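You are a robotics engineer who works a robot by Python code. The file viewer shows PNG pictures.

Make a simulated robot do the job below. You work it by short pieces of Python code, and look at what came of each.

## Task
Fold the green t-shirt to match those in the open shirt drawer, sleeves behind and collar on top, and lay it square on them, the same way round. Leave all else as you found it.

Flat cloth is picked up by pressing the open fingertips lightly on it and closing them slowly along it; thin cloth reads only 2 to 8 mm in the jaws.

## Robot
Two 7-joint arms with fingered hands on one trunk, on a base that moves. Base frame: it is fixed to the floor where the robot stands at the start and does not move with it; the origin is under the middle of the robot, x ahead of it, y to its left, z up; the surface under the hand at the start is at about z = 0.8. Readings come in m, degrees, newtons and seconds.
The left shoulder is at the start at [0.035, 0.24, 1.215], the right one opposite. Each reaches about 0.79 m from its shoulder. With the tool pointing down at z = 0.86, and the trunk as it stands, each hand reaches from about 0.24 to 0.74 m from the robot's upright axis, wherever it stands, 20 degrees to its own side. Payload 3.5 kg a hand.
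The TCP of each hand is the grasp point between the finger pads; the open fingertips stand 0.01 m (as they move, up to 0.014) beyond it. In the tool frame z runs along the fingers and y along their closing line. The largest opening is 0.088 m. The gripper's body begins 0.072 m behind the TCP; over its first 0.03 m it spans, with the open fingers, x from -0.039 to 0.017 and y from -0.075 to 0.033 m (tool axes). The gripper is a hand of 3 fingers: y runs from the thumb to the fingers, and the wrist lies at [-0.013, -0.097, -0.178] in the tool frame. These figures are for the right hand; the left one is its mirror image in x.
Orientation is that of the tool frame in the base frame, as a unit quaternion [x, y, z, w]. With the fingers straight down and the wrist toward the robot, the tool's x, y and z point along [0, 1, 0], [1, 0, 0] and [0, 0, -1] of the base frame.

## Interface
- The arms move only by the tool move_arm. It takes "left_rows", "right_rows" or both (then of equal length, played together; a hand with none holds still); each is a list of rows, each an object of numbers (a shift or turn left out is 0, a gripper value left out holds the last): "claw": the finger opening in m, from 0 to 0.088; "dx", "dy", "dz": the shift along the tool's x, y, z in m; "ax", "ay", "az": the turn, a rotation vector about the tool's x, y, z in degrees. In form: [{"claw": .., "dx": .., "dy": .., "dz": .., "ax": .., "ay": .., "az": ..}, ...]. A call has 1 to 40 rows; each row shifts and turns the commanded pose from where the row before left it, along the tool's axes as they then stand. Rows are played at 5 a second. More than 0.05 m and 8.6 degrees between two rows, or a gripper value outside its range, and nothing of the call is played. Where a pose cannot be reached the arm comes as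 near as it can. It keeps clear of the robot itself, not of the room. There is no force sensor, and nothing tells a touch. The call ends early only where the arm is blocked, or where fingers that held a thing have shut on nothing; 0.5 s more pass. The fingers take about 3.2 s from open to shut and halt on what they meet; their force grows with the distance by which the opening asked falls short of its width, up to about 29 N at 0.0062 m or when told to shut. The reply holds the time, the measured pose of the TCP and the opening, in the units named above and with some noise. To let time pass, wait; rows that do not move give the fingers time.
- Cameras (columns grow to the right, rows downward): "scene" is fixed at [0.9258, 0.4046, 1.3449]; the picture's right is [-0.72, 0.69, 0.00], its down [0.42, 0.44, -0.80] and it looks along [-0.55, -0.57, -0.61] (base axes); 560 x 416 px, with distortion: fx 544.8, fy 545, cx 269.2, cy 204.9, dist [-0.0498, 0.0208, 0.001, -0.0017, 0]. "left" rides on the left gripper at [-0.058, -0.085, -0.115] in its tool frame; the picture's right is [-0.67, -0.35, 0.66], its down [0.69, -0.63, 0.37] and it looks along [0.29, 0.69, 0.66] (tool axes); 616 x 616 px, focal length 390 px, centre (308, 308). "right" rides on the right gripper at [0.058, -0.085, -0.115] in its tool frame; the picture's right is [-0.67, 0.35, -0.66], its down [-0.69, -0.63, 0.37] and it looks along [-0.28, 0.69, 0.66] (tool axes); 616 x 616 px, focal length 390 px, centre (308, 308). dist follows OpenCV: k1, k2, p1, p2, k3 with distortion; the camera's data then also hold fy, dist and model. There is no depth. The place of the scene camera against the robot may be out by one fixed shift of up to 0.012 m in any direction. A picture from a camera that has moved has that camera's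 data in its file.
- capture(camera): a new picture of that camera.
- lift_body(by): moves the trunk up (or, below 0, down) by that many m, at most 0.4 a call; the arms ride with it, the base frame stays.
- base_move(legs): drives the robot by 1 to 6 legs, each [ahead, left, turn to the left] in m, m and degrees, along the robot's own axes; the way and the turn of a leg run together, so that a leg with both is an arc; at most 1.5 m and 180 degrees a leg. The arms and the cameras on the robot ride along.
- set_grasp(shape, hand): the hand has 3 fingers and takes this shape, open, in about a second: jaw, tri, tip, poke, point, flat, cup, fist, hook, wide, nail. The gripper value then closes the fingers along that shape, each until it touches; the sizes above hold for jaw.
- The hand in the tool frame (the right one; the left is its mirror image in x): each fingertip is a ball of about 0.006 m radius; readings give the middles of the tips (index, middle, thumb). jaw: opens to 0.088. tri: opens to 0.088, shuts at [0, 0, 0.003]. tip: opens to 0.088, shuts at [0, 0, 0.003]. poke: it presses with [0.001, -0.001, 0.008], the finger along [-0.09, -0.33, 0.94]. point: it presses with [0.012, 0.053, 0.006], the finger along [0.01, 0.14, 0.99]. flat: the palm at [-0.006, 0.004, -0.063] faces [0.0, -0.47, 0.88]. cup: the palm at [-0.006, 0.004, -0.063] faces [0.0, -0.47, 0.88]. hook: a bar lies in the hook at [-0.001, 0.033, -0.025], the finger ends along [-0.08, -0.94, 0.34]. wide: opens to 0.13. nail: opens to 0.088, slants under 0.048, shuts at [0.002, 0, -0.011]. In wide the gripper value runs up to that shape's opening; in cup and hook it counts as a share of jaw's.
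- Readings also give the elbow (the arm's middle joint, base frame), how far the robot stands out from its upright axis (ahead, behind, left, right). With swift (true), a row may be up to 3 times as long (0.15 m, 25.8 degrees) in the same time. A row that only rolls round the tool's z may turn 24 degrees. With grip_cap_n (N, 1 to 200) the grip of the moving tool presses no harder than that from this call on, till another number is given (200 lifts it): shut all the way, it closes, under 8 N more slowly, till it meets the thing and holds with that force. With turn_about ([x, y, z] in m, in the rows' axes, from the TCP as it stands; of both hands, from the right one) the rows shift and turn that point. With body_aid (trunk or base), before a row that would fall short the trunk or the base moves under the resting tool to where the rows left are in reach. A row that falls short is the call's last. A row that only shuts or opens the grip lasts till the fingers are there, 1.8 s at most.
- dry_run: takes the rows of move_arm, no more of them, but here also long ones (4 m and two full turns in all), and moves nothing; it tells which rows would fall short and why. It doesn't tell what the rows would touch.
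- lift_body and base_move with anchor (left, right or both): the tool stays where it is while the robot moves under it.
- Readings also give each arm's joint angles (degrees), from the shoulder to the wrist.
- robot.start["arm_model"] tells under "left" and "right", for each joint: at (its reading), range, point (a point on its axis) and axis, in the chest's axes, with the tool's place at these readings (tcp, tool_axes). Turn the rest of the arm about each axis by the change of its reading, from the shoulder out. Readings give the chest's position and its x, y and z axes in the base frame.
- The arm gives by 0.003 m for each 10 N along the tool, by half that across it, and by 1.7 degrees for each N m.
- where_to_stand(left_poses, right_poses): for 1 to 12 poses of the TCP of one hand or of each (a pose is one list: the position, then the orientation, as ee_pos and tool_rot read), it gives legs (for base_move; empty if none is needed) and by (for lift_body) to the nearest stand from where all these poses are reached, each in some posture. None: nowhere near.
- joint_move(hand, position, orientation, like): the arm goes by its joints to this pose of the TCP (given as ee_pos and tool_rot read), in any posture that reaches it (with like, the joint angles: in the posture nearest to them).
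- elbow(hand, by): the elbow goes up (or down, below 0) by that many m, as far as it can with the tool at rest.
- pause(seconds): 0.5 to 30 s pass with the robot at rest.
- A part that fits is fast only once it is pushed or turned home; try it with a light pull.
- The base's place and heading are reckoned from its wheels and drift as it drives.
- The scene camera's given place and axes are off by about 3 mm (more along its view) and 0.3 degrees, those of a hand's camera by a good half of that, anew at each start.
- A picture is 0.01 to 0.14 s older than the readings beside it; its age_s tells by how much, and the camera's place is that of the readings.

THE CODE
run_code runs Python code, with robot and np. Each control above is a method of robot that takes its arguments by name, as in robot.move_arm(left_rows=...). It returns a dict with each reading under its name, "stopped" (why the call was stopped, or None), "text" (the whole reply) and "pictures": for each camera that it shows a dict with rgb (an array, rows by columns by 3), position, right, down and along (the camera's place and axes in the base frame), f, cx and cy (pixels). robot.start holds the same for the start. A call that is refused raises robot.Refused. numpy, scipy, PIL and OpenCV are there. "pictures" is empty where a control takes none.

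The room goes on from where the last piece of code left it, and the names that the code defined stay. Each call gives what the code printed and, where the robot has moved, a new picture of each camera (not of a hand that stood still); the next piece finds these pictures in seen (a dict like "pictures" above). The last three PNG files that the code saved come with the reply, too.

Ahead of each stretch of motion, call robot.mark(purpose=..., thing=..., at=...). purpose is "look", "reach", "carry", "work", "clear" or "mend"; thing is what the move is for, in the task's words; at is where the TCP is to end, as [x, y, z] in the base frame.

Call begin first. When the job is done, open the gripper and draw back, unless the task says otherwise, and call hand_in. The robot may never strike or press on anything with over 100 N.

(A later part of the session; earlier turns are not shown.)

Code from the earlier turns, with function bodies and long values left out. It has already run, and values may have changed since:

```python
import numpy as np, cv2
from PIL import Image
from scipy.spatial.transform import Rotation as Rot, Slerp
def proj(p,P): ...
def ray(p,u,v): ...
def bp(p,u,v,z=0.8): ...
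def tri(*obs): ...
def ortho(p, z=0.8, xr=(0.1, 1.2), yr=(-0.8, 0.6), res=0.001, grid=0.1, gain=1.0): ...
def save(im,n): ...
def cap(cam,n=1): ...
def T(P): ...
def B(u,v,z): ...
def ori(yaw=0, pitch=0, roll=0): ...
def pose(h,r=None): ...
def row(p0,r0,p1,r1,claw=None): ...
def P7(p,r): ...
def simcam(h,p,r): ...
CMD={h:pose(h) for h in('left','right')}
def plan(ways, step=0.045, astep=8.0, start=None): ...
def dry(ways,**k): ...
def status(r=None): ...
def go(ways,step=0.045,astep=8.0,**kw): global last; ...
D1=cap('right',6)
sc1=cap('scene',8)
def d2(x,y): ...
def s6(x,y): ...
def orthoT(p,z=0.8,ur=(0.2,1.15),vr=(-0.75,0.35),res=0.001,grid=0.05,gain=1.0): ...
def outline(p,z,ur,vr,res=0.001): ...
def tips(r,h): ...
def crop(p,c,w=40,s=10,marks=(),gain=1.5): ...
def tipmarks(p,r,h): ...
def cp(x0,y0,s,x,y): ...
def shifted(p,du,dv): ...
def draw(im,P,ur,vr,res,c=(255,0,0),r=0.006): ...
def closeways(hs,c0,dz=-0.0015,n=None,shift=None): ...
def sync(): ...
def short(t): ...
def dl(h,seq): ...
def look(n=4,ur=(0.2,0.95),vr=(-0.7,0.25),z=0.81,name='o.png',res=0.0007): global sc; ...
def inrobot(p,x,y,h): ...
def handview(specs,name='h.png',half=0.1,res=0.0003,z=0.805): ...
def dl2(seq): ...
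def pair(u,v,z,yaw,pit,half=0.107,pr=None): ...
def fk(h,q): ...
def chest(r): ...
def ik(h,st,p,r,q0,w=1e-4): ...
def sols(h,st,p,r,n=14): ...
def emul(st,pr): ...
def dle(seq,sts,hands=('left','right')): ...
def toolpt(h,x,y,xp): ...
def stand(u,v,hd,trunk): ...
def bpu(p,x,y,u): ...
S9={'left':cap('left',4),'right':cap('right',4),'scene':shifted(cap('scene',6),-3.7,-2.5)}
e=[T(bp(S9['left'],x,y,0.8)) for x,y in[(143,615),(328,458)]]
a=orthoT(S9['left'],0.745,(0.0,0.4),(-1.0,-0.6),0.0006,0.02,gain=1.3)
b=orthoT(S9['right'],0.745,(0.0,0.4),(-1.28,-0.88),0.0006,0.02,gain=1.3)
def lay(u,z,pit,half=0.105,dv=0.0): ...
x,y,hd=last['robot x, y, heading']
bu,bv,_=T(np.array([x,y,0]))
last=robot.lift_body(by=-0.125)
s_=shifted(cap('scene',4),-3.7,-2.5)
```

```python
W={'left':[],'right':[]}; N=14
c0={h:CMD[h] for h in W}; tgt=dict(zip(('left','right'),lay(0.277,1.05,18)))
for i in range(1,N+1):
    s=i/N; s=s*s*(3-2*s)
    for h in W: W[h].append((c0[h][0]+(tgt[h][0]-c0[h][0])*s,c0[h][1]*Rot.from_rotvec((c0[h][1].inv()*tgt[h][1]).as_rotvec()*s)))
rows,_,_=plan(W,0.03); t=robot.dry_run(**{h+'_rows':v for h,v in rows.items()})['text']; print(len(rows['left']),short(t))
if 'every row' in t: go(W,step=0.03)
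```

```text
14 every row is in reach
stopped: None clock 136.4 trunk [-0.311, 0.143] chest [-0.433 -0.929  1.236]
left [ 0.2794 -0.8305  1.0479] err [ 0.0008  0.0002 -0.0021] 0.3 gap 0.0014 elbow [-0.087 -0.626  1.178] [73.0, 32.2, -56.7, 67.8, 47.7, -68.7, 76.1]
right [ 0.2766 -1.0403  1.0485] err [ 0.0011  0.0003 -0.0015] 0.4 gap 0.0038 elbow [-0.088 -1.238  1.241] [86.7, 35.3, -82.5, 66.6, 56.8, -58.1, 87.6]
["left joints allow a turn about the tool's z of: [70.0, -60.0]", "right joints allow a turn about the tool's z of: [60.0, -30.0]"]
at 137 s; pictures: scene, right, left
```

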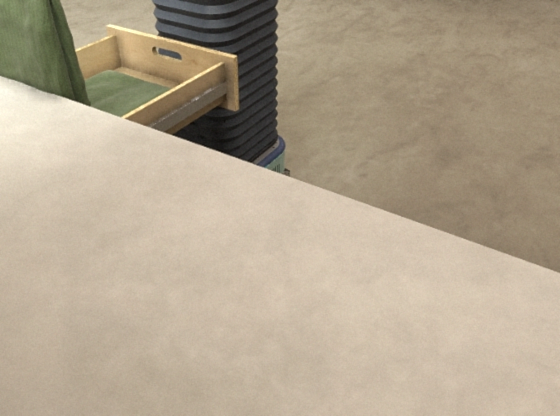

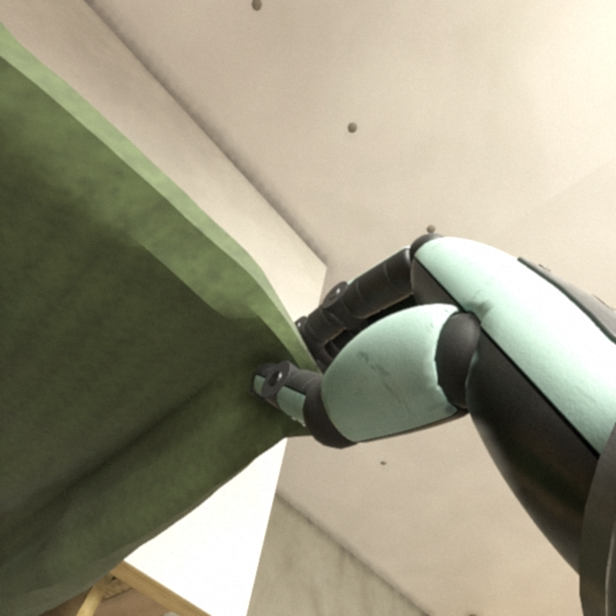

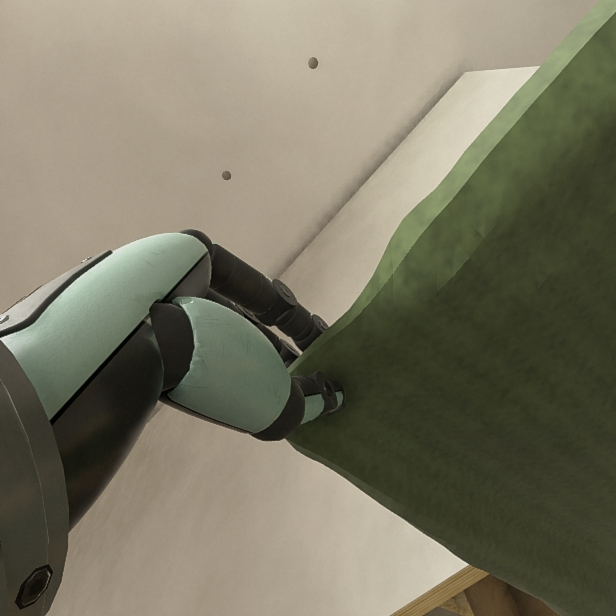

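```python
path=[(0.276,1.04),(0.272,1.029),(0.259,1.016),(0.242,1.001),(0.215,0.975),(0.17,0.93),(0.12,0.88),(0.07,0.83),(0.03,0.79)]
W={'left':[],'right':[]}
for u_,z_ in path:
    a,b=lay(u_,z_+0.0015,18); W['left'].append(a); W['right'].append(b)
rows,_,_=plan(W,0.018); t=robot.dry_run(**{h+'_rows':v for h,v in rows.items()})['text']; print(len(rows['left']),short(t))
if 'every row' in t:
    go(W,step=0.018)
    s_=shifted(cap('scene',4),-3.7,-2.5); Image.fromarray(np.clip(s_['rgb'][0:150,0:260]*1.3,0,255).astype(np.uint8)).resize((1560,900),Image.BICUBIC).save('hang.png')
```

```text
25 every row is in reach
stopped: None clock 142.7 trunk [-0.311, 0.143] chest [-0.435 -0.929  1.236]
left [ 0.0305 -0.8265  0.7901] err [-0.001   0.0005 -0.0014] 0.3 gap 0.0014 elbow [-0.224 -0.559  1.016] [32.8, 34.9, -70.3, 99.9, 5.0, -79.1, 111.6]
right [ 0.0285 -1.0363  0.7897] err [ 0.      0.0007 -0.0018] 0.4 gap 0.0038 elbow [-0.169 -1.293  1.073] [51.3, 35.9, -93.0, 98.8, 14.3, -84.5, 133.7]
["left joints allow a turn about the tool's z of: [330.0, -80.0]", "right joints allow a turn about the tool's z of: [90.0, -330.0]"]
at 143 s; pictures: scene, right, left, hang.png
```

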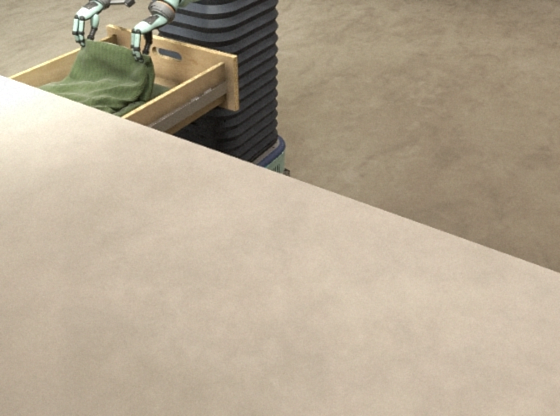

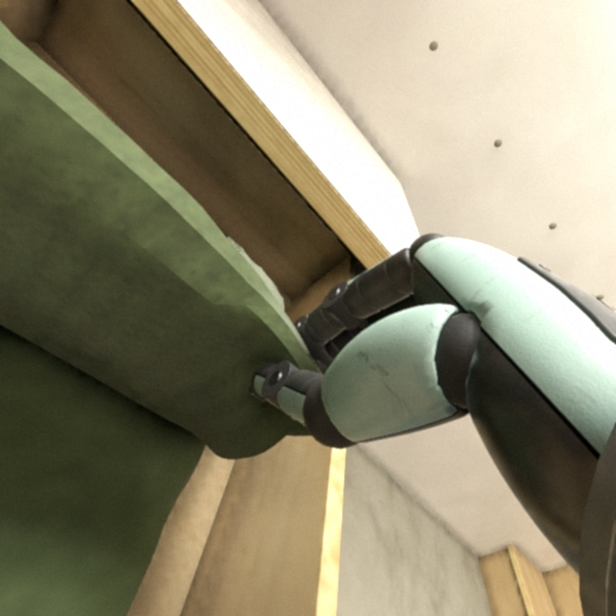

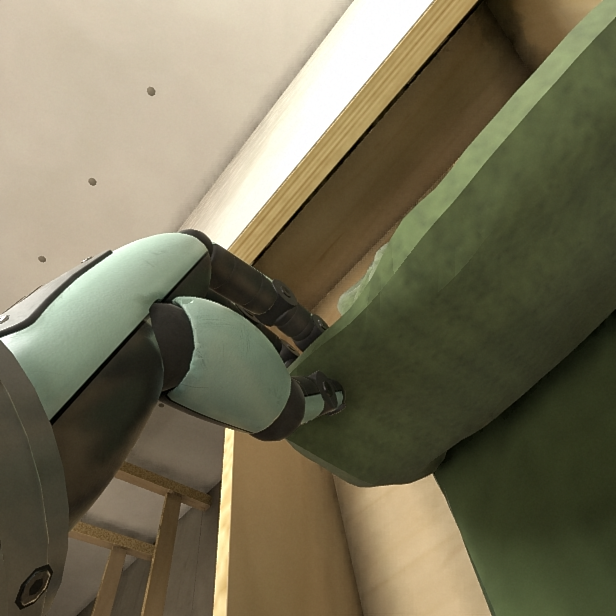

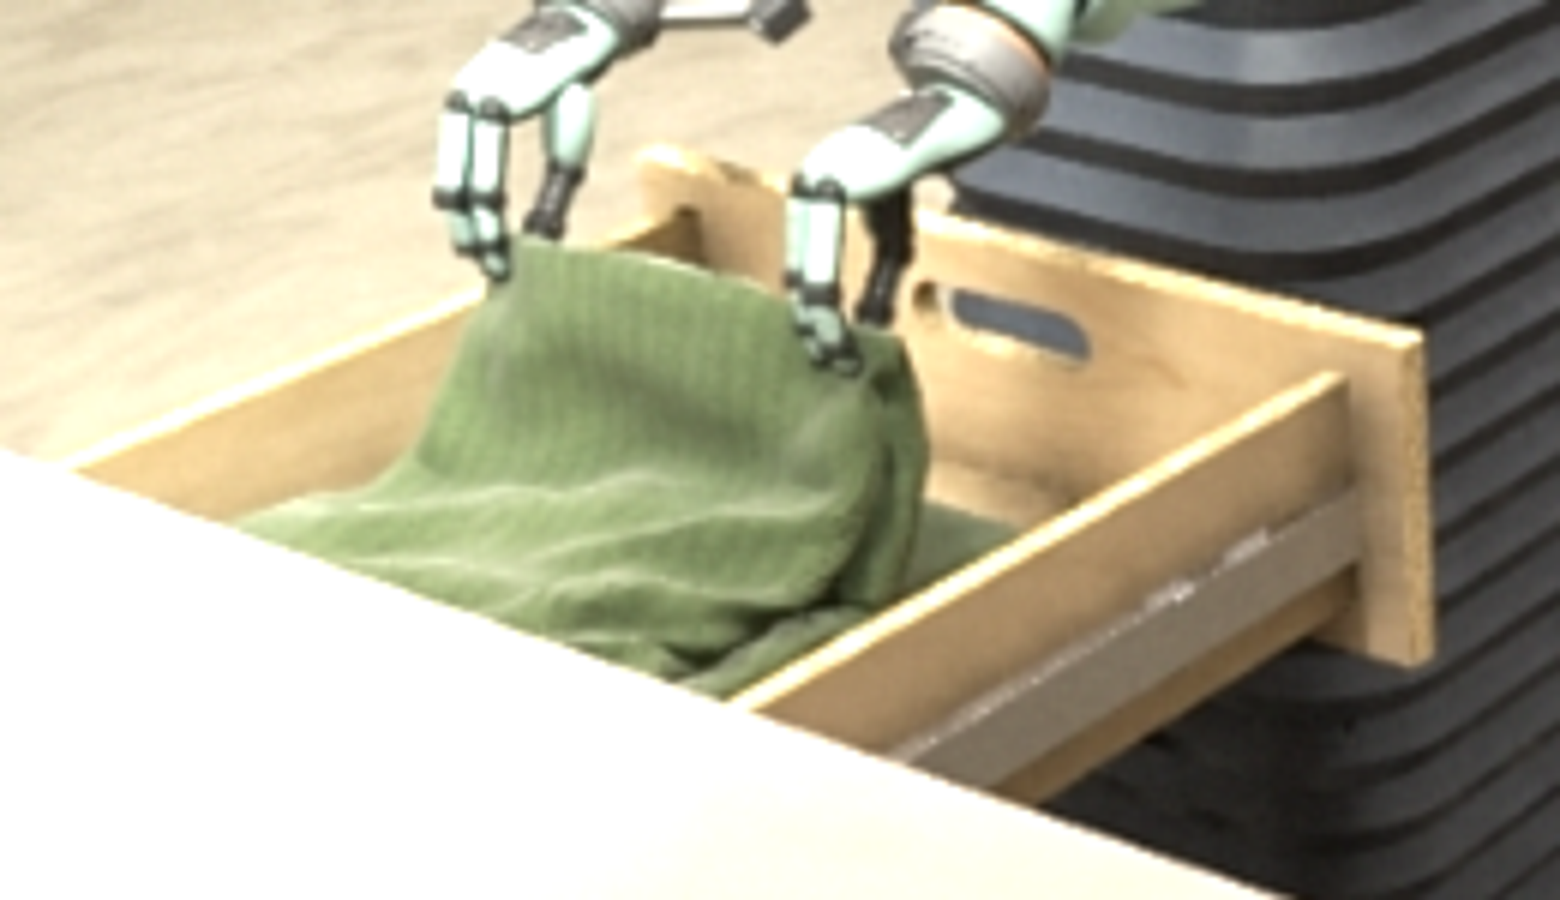

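```python
path=[(0.005,0.768,16),(-0.02,0.748,14),(-0.04,0.733,12)]
W={'left':[],'right':[]}
for u_,z_,p_ in path:
    a,b=lay(u_,z_+0.0015,p_); W['left'].append(a); W['right'].append(b)
rows,_,_=plan(W,0.012); t=robot.dry_run(**{h+'_rows':v for h,v in rows.items()})['text']; print(len(rows['left']),short(t))
def drawerview():
    global SD
    SD={'left':cap('left',3),'right':cap('right',3),'scene':shifted(cap('scene',4),-3.7,-2.5)}
    Image.fromarray(np.clip(SD['scene']['rgb'][0:150,0:260]*1.3,0,255).astype(np.uint8)).resize((1560,900),Image.BICUBIC).save('hang.png')
if 'every row' in t:
    go(W,step=0.012); drawerview()
```

```text
9 every row is in reach
stopped: None clock 145.3 trunk [-0.311, 0.143] chest [-0.436 -0.929  1.236]
left [-0.039  -0.8255  0.7338] err [-0.0005  0.0004 -0.0007] 0.2 gap 0.0013 elbow [-0.259 -0.558  0.994] [25.7, 33.6, -74.0, 99.2, 1.4, -78.8, 114.3]
right [-0.0409 -1.0352  0.7334] err [ 0.0007  0.0008 -0.0011] 0.2 gap 0.0038 elbow [-0.198 -1.29   1.039] [43.9, 33.5, -95.9, 98.1, 12.1, -86.0, 136.2]
["left joints allow a turn about the tool's z of: [330.0, -80.0]", "right joints allow a turn about the tool's z of: [80.0, -330.0]"]
at 151 s; pictures: scene, right, left, hang.png
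```

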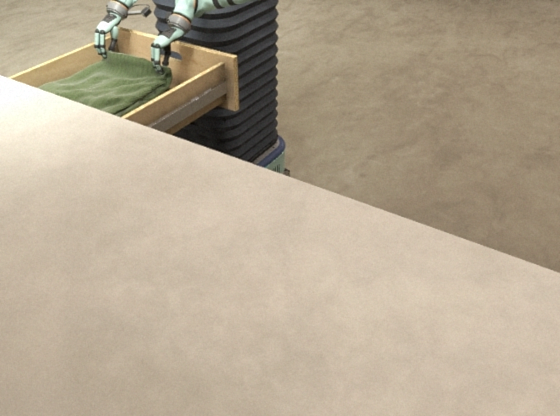

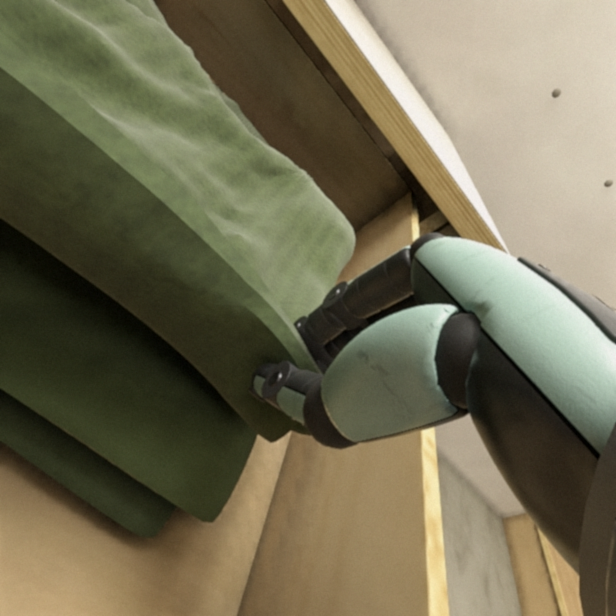

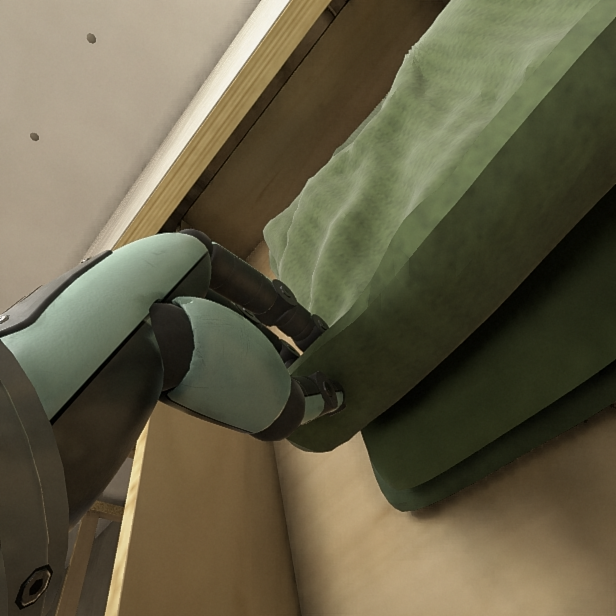

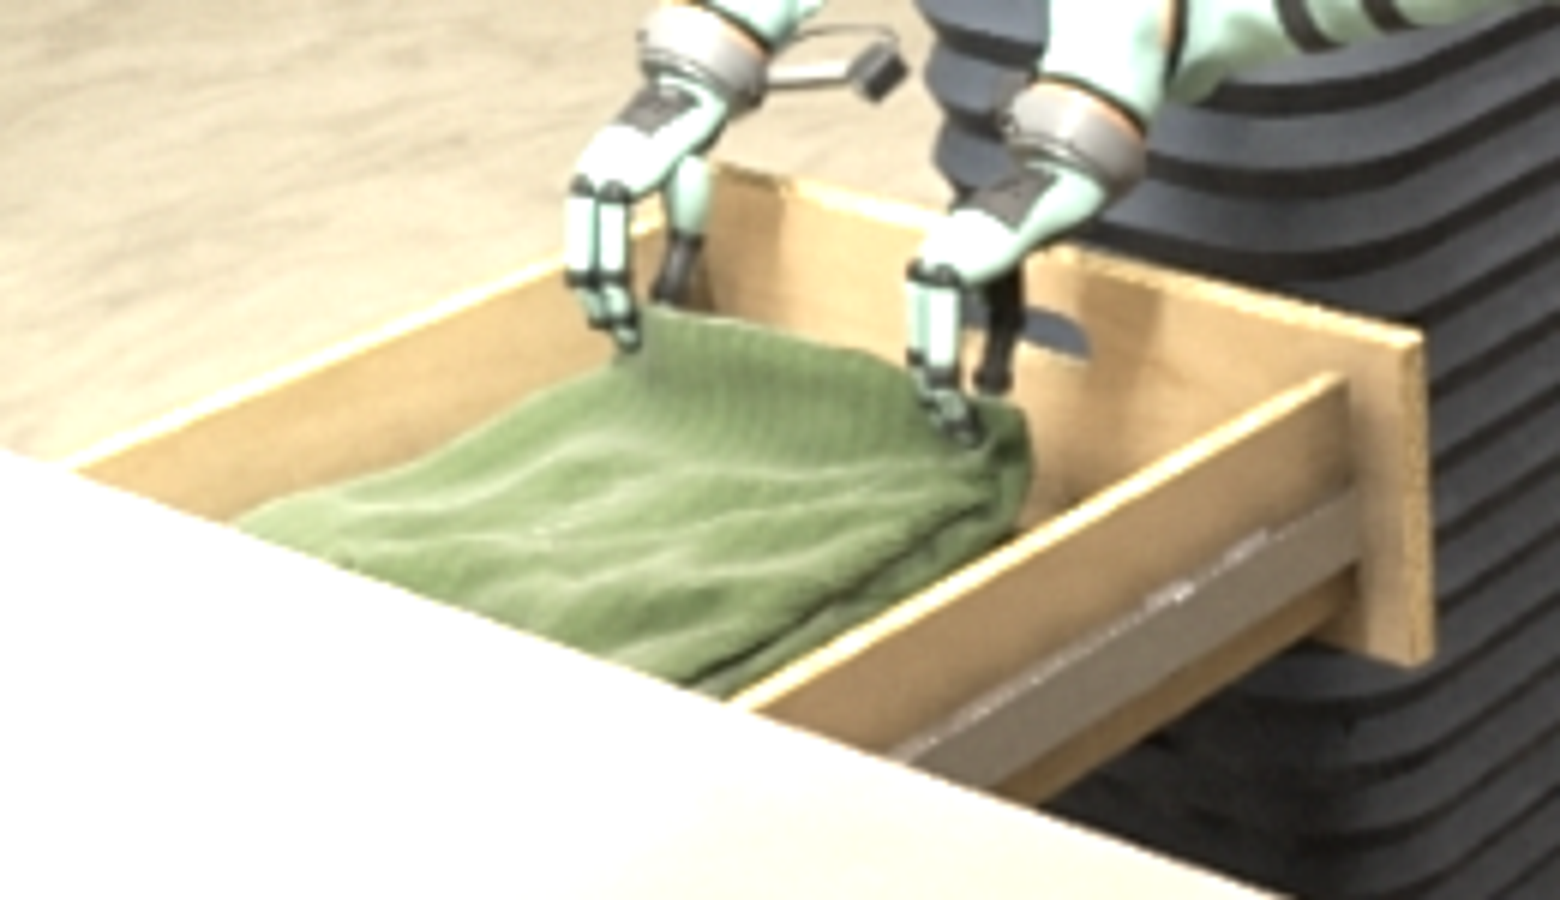

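```python
a=Image.fromarray(np.clip(SD['left']['rgb'][0:360,240:616]*1.4,0,255).astype(np.uint8)).resize((940,900),Image.BICUBIC)
b=Image.fromarray(np.clip(SD['right']['rgb'][0:360,0:376]*1.3,0,255).astype(np.uint8)).resize((940,900),Image.BICUBIC)
save(np.hstack([a,b]),'g.png')
a=orthoT(SD['left'],0.712,(-0.1,0.4),(-1.15,-0.72),0.0006,0.05,gain=1.3); b=orthoT(SD['right'],0.712,(-0.1,0.4),(-1.15,-0.72),0.0006,0.05,gain=1.2)
save(np.hstack([a,b]),'h.png')
print('stack fold edge L',[np.round(T(bp(SD['left'],x,y,0.674)),3) for x,y in[(412,487),(615,362),(365,435)]],'R',[np.round(T(bp(SD['right'],x,y,0.674)),3) for x,y in[(210,521),(0,390),(254,440)]])
```

```text
stack fold edge L [array([-0.06 , -0.813,  0.674]), array([-0.069, -0.904,  0.674]), array([-0.023, -0.801,  0.674])] R [array([-0.07 , -1.057,  0.674]), array([-0.074, -0.964,  0.674]), array([-0.025, -1.063,  0.674])]
at 151 s; pictures: g.png, h.png
```

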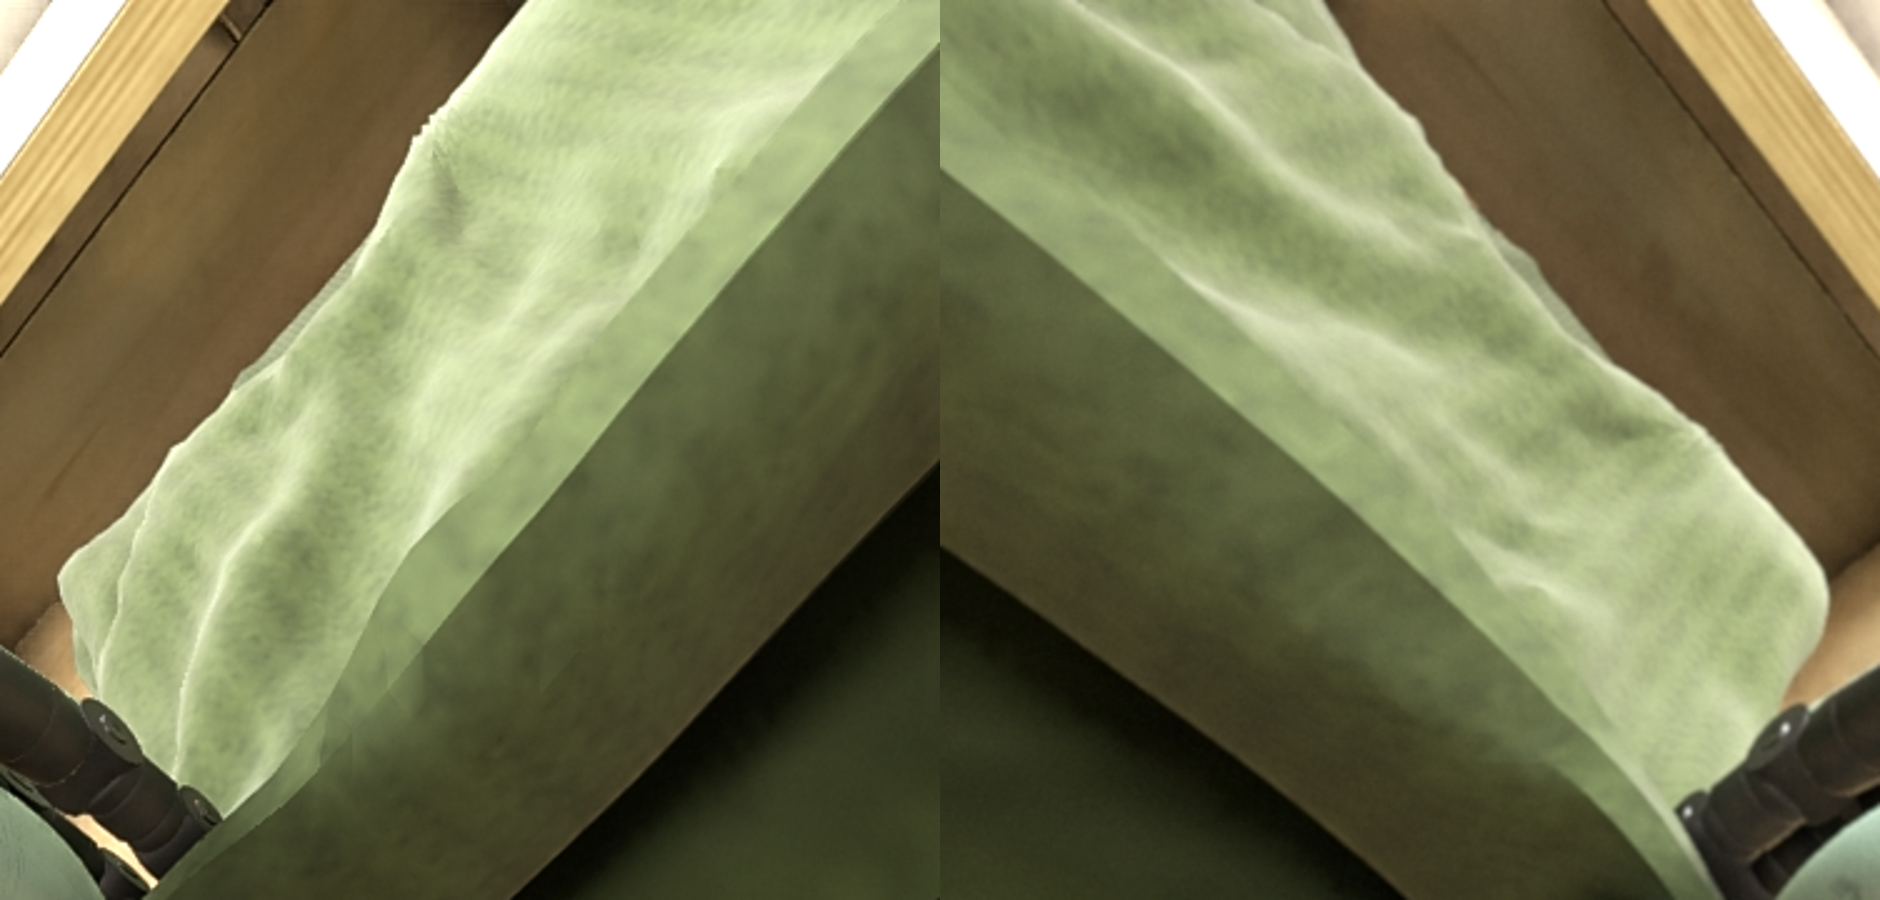

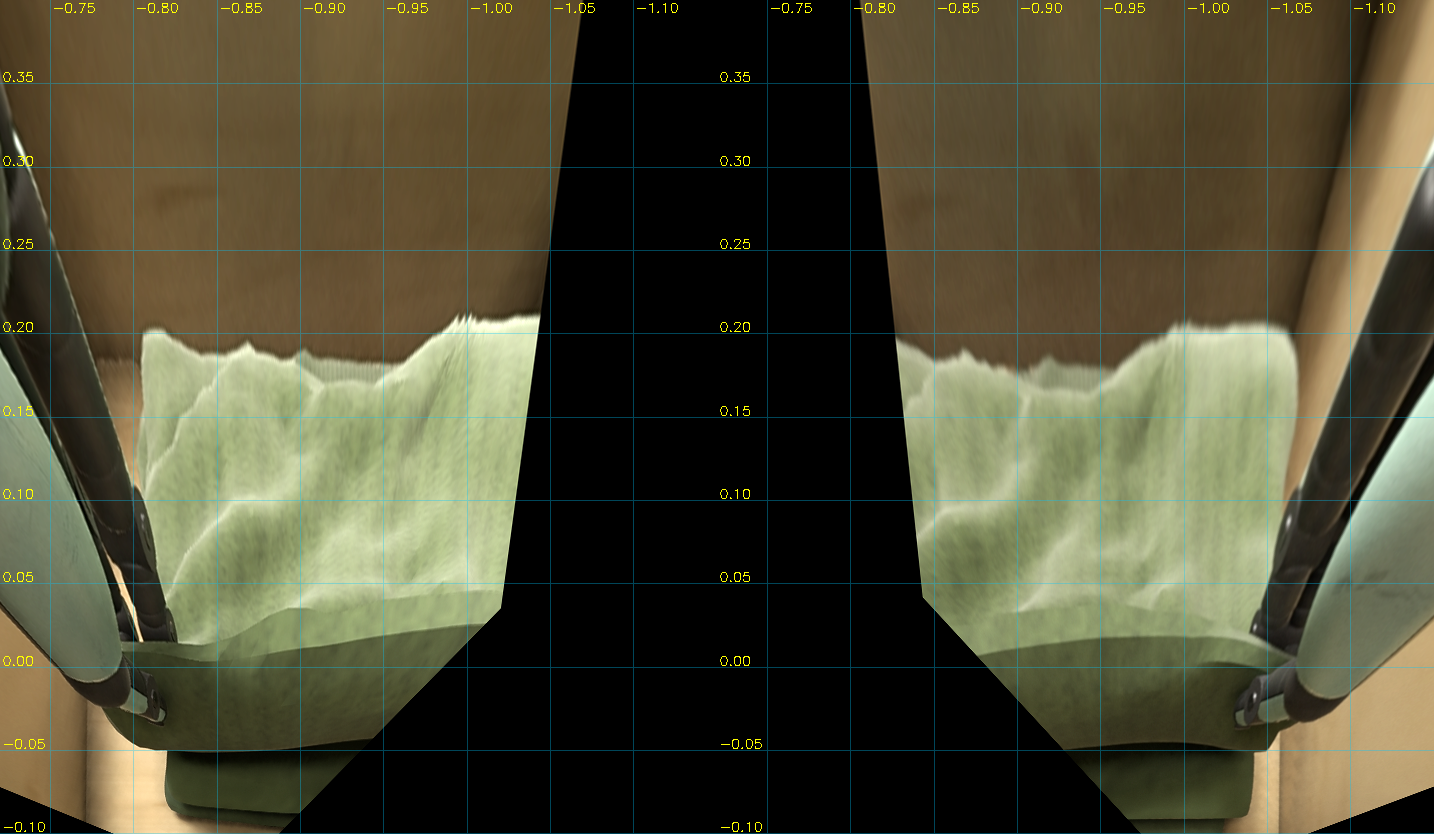

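```python
def layw(path):
    W={'left':[],'right':[]}
    for u_,z_,p_,c_ in path:
        a,b=lay(u_,z_+0.001,p_); W['left'].append((*a,c_)); W['right'].append((*b,c_))
    return W
W=layw([(-0.044,0.725,14,0.0),(-0.047,0.718,16,0.0)])
go(W,step=0.005)
robot.mark(purpose="clear",thing="folded green t-shirt",at=[float(x) for x in lay(-0.04,0.97,-15)[0][0]])
W=layw([(-0.050,0.718,16,0.009),(-0.054,0.719,15,0.017),(-0.058,0.721,14,0.025),(-0.063,0.725,13,0.032),(-0.070,0.734,11,0.036),(-0.076,0.75,9,0.04),(-0.078,0.78,6,0.046),(-0.07,0.86,-2,0.062),(-0.04,0.97,-15,0.088)])
st=[0.02]*7+[0.03,0.035]
rows,_,_=plan(W,st); t=robot.dry_run(**{h+'_rows':v for h,v in rows.items()})['text']; print(len(rows['left']),short(t))
if 'every row' in t:
    go(W,step=st); drawerview()
    a=orthoT(SD['left'],0.70,(-0.15,0.35),(-1.15,-0.72),0.0006,0.05,gain=1.3); b=orthoT(SD['right'],0.70,(-0.15,0.35),(-1.15,-0.72),0.0006,0.05,gain=1.2)
    save(np.hstack([a,b]),'h.png')
```

```text
stopped: None clock 155.5 trunk [-0.311, 0.143] chest [-0.436 -0.929  1.236]
left [-0.0467 -0.8249  0.7183] err [-0.0012  0.0009 -0.0007] 0.4 gap 0.0009 elbow [-0.272 -0.563  0.986] [23.4, 32.3, -75.7, 95.9, -7.4, -77.1, 118.6]
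right [-0.0477 -1.0345  0.718 ] err [ 0.0008  0.0013 -0.001 ] 0.3 gap 0.0038 elbow [-0.207 -1.283  1.026] [41.6, 31.5, -98.0, 94.5, 5.5, -87.0, 140.6]
["left joints allow a turn about the tool's z of: [320.0, -80.0]", "right joints allow a turn about the tool's z of: [80.0, -90.0]"]
15 every row is in reach
stopped: None clock 160.2 trunk [-0.311, 0.143] chest [-0.435 -0.929  1.236]
left [-0.0386 -0.8251  0.9691] err [-0.0001  0.0008 -0.0019] 0.1 gap 0.0814 elbow [-0.174 -0.56   1.06 ] [42.5, 36.1, -42.5, 125.0, 90.8, -138.3, 120.1]
right [-0.0406 -1.0344  0.9706] err [ 0.001   0.0015 -0.0004] 0.2 gap 0.0876 elbow [-0.136 -1.33   1.185] [68.1, 49.6, -71.2, 124.6, 87.1, -105.8, 121.8]
["left joints allow a turn about the tool's z of: [150.0, -30.0]", "right joints allow a turn about the tool's z of: [90.0, -150.0]"]
at 165 s; pictures: scene, right, left, hang.png, h.png
```

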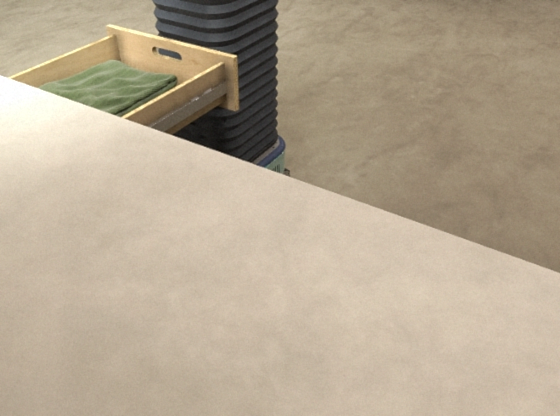

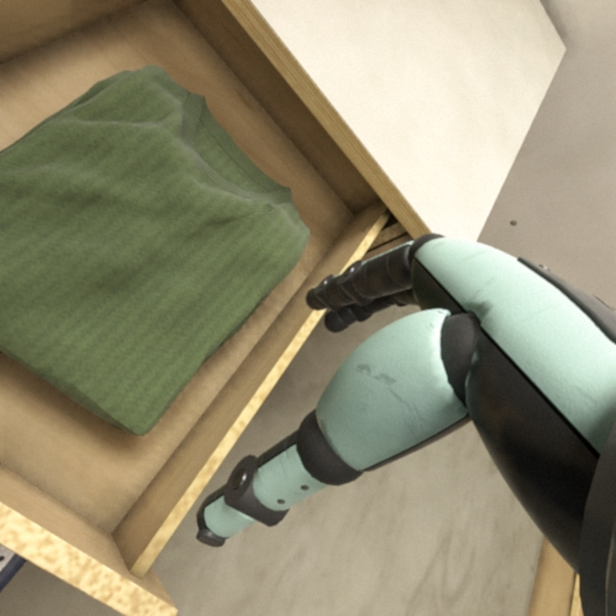

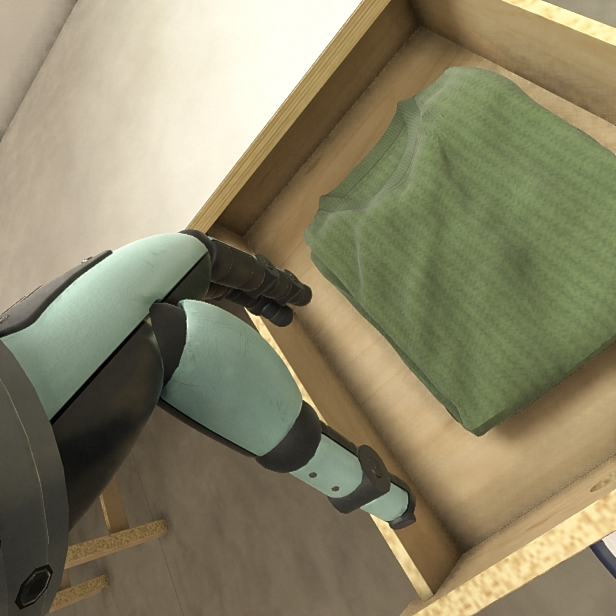

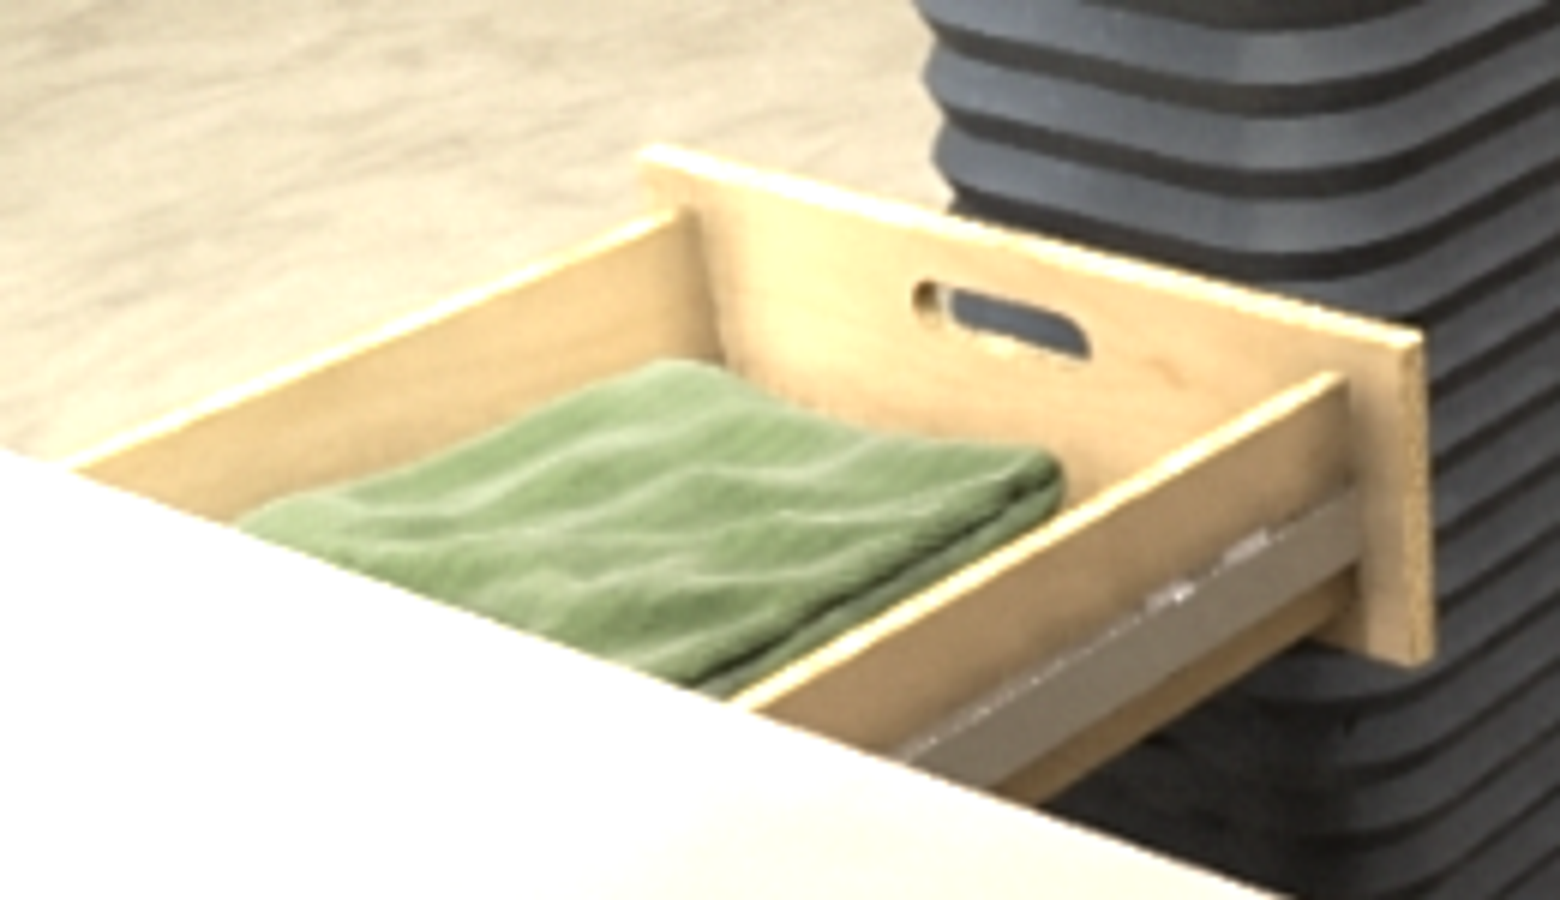

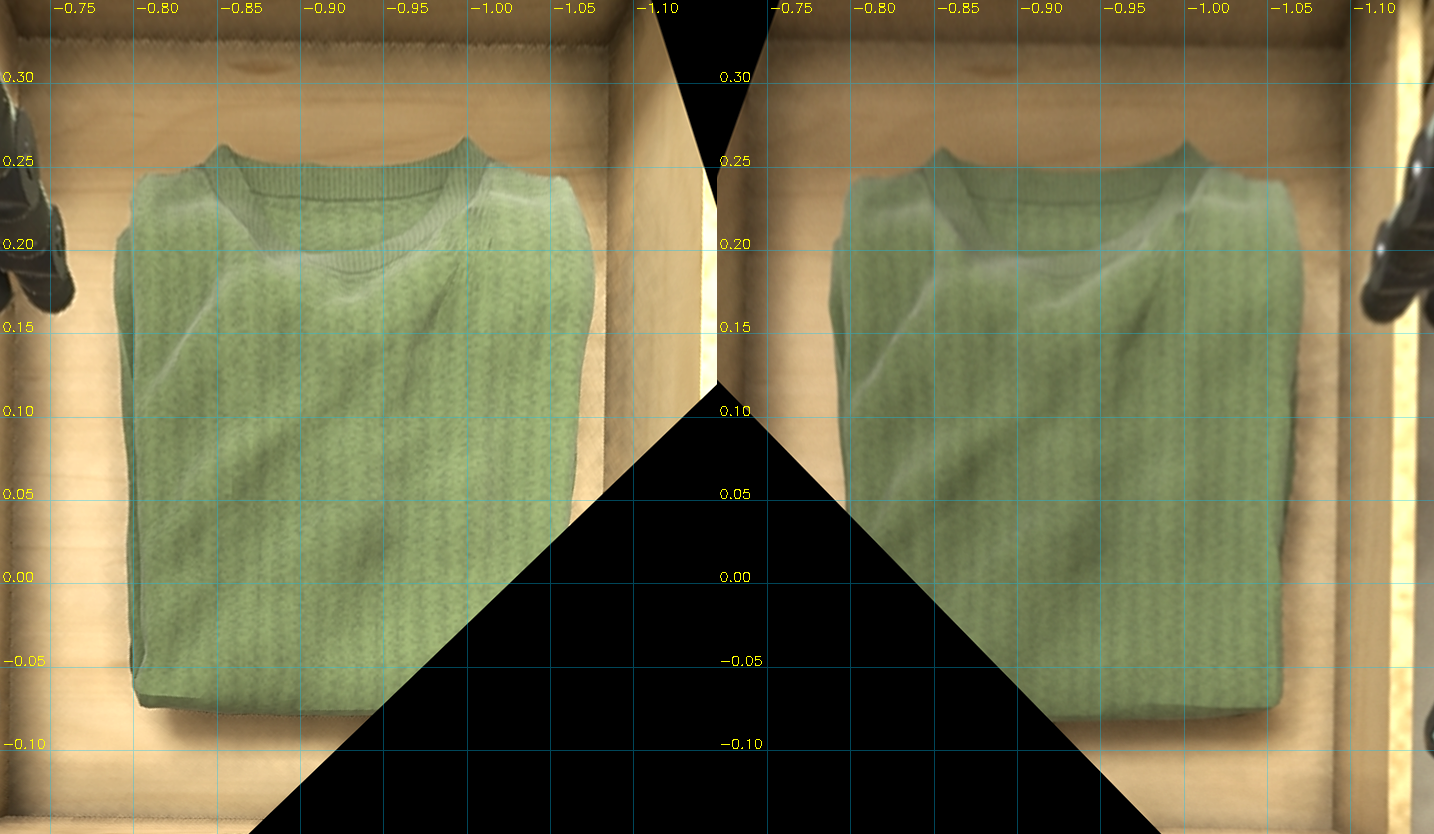

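```python
F={'left':cap('left',3),'right':cap('right',3),'scene':cap('scene',6)}
for n,a,b in[('collar tip L',(320,196),(204,96)),('collar tip R',(399,101),(291,188))]:
    X,e=tri((F['left'],*a),(F['right'],*b)); print(n,np.round(T(X),3),np.round(e,4))
print('fold corners',np.round(T(bp(F['left'],479,435,0.695)),3),np.round(T(bp(F['right'],142,435,0.695)),3))
print('stack: collar tips u 0.283, fold u -0.06..-0.07, sides v -0.802/-1.065')
def sh(a,b,box):
    x0,y0,x1,y1=box; g=lambda p:cv2.cvtColor(p['rgb'][y0:y1,x0:x1],cv2.COLOR_RGB2GRAY).astype(np.float32)
    return np.round(cv2.phaseCorrelate(g(a),g(b))[0],2)
print('drawer shift px',sh(sc1,F['scene'],(90,15,150,55)))
print({h:last[h+'_finger_gap'] for h in('left','right')})
```

```text
collar tip L [ 0.266 -0.854  0.696] [0.0005 0.0005]
collar tip R [ 0.275 -1.004  0.69 ] [0.0001 0.0001]
fold corners [-0.073 -0.805  0.695] [-0.072 -1.057  0.695]
stack: collar tips u 0.283, fold u -0.06..-0.07, sides v -0.802/-1.065
drawer shift px [-0.2  -0.31]
{'left': 0.0814, 'right': 0.0876}
at 173 s; pictures: none, as the robot has not moved
```

Request:
hand_in()

```text
Handed in.
```

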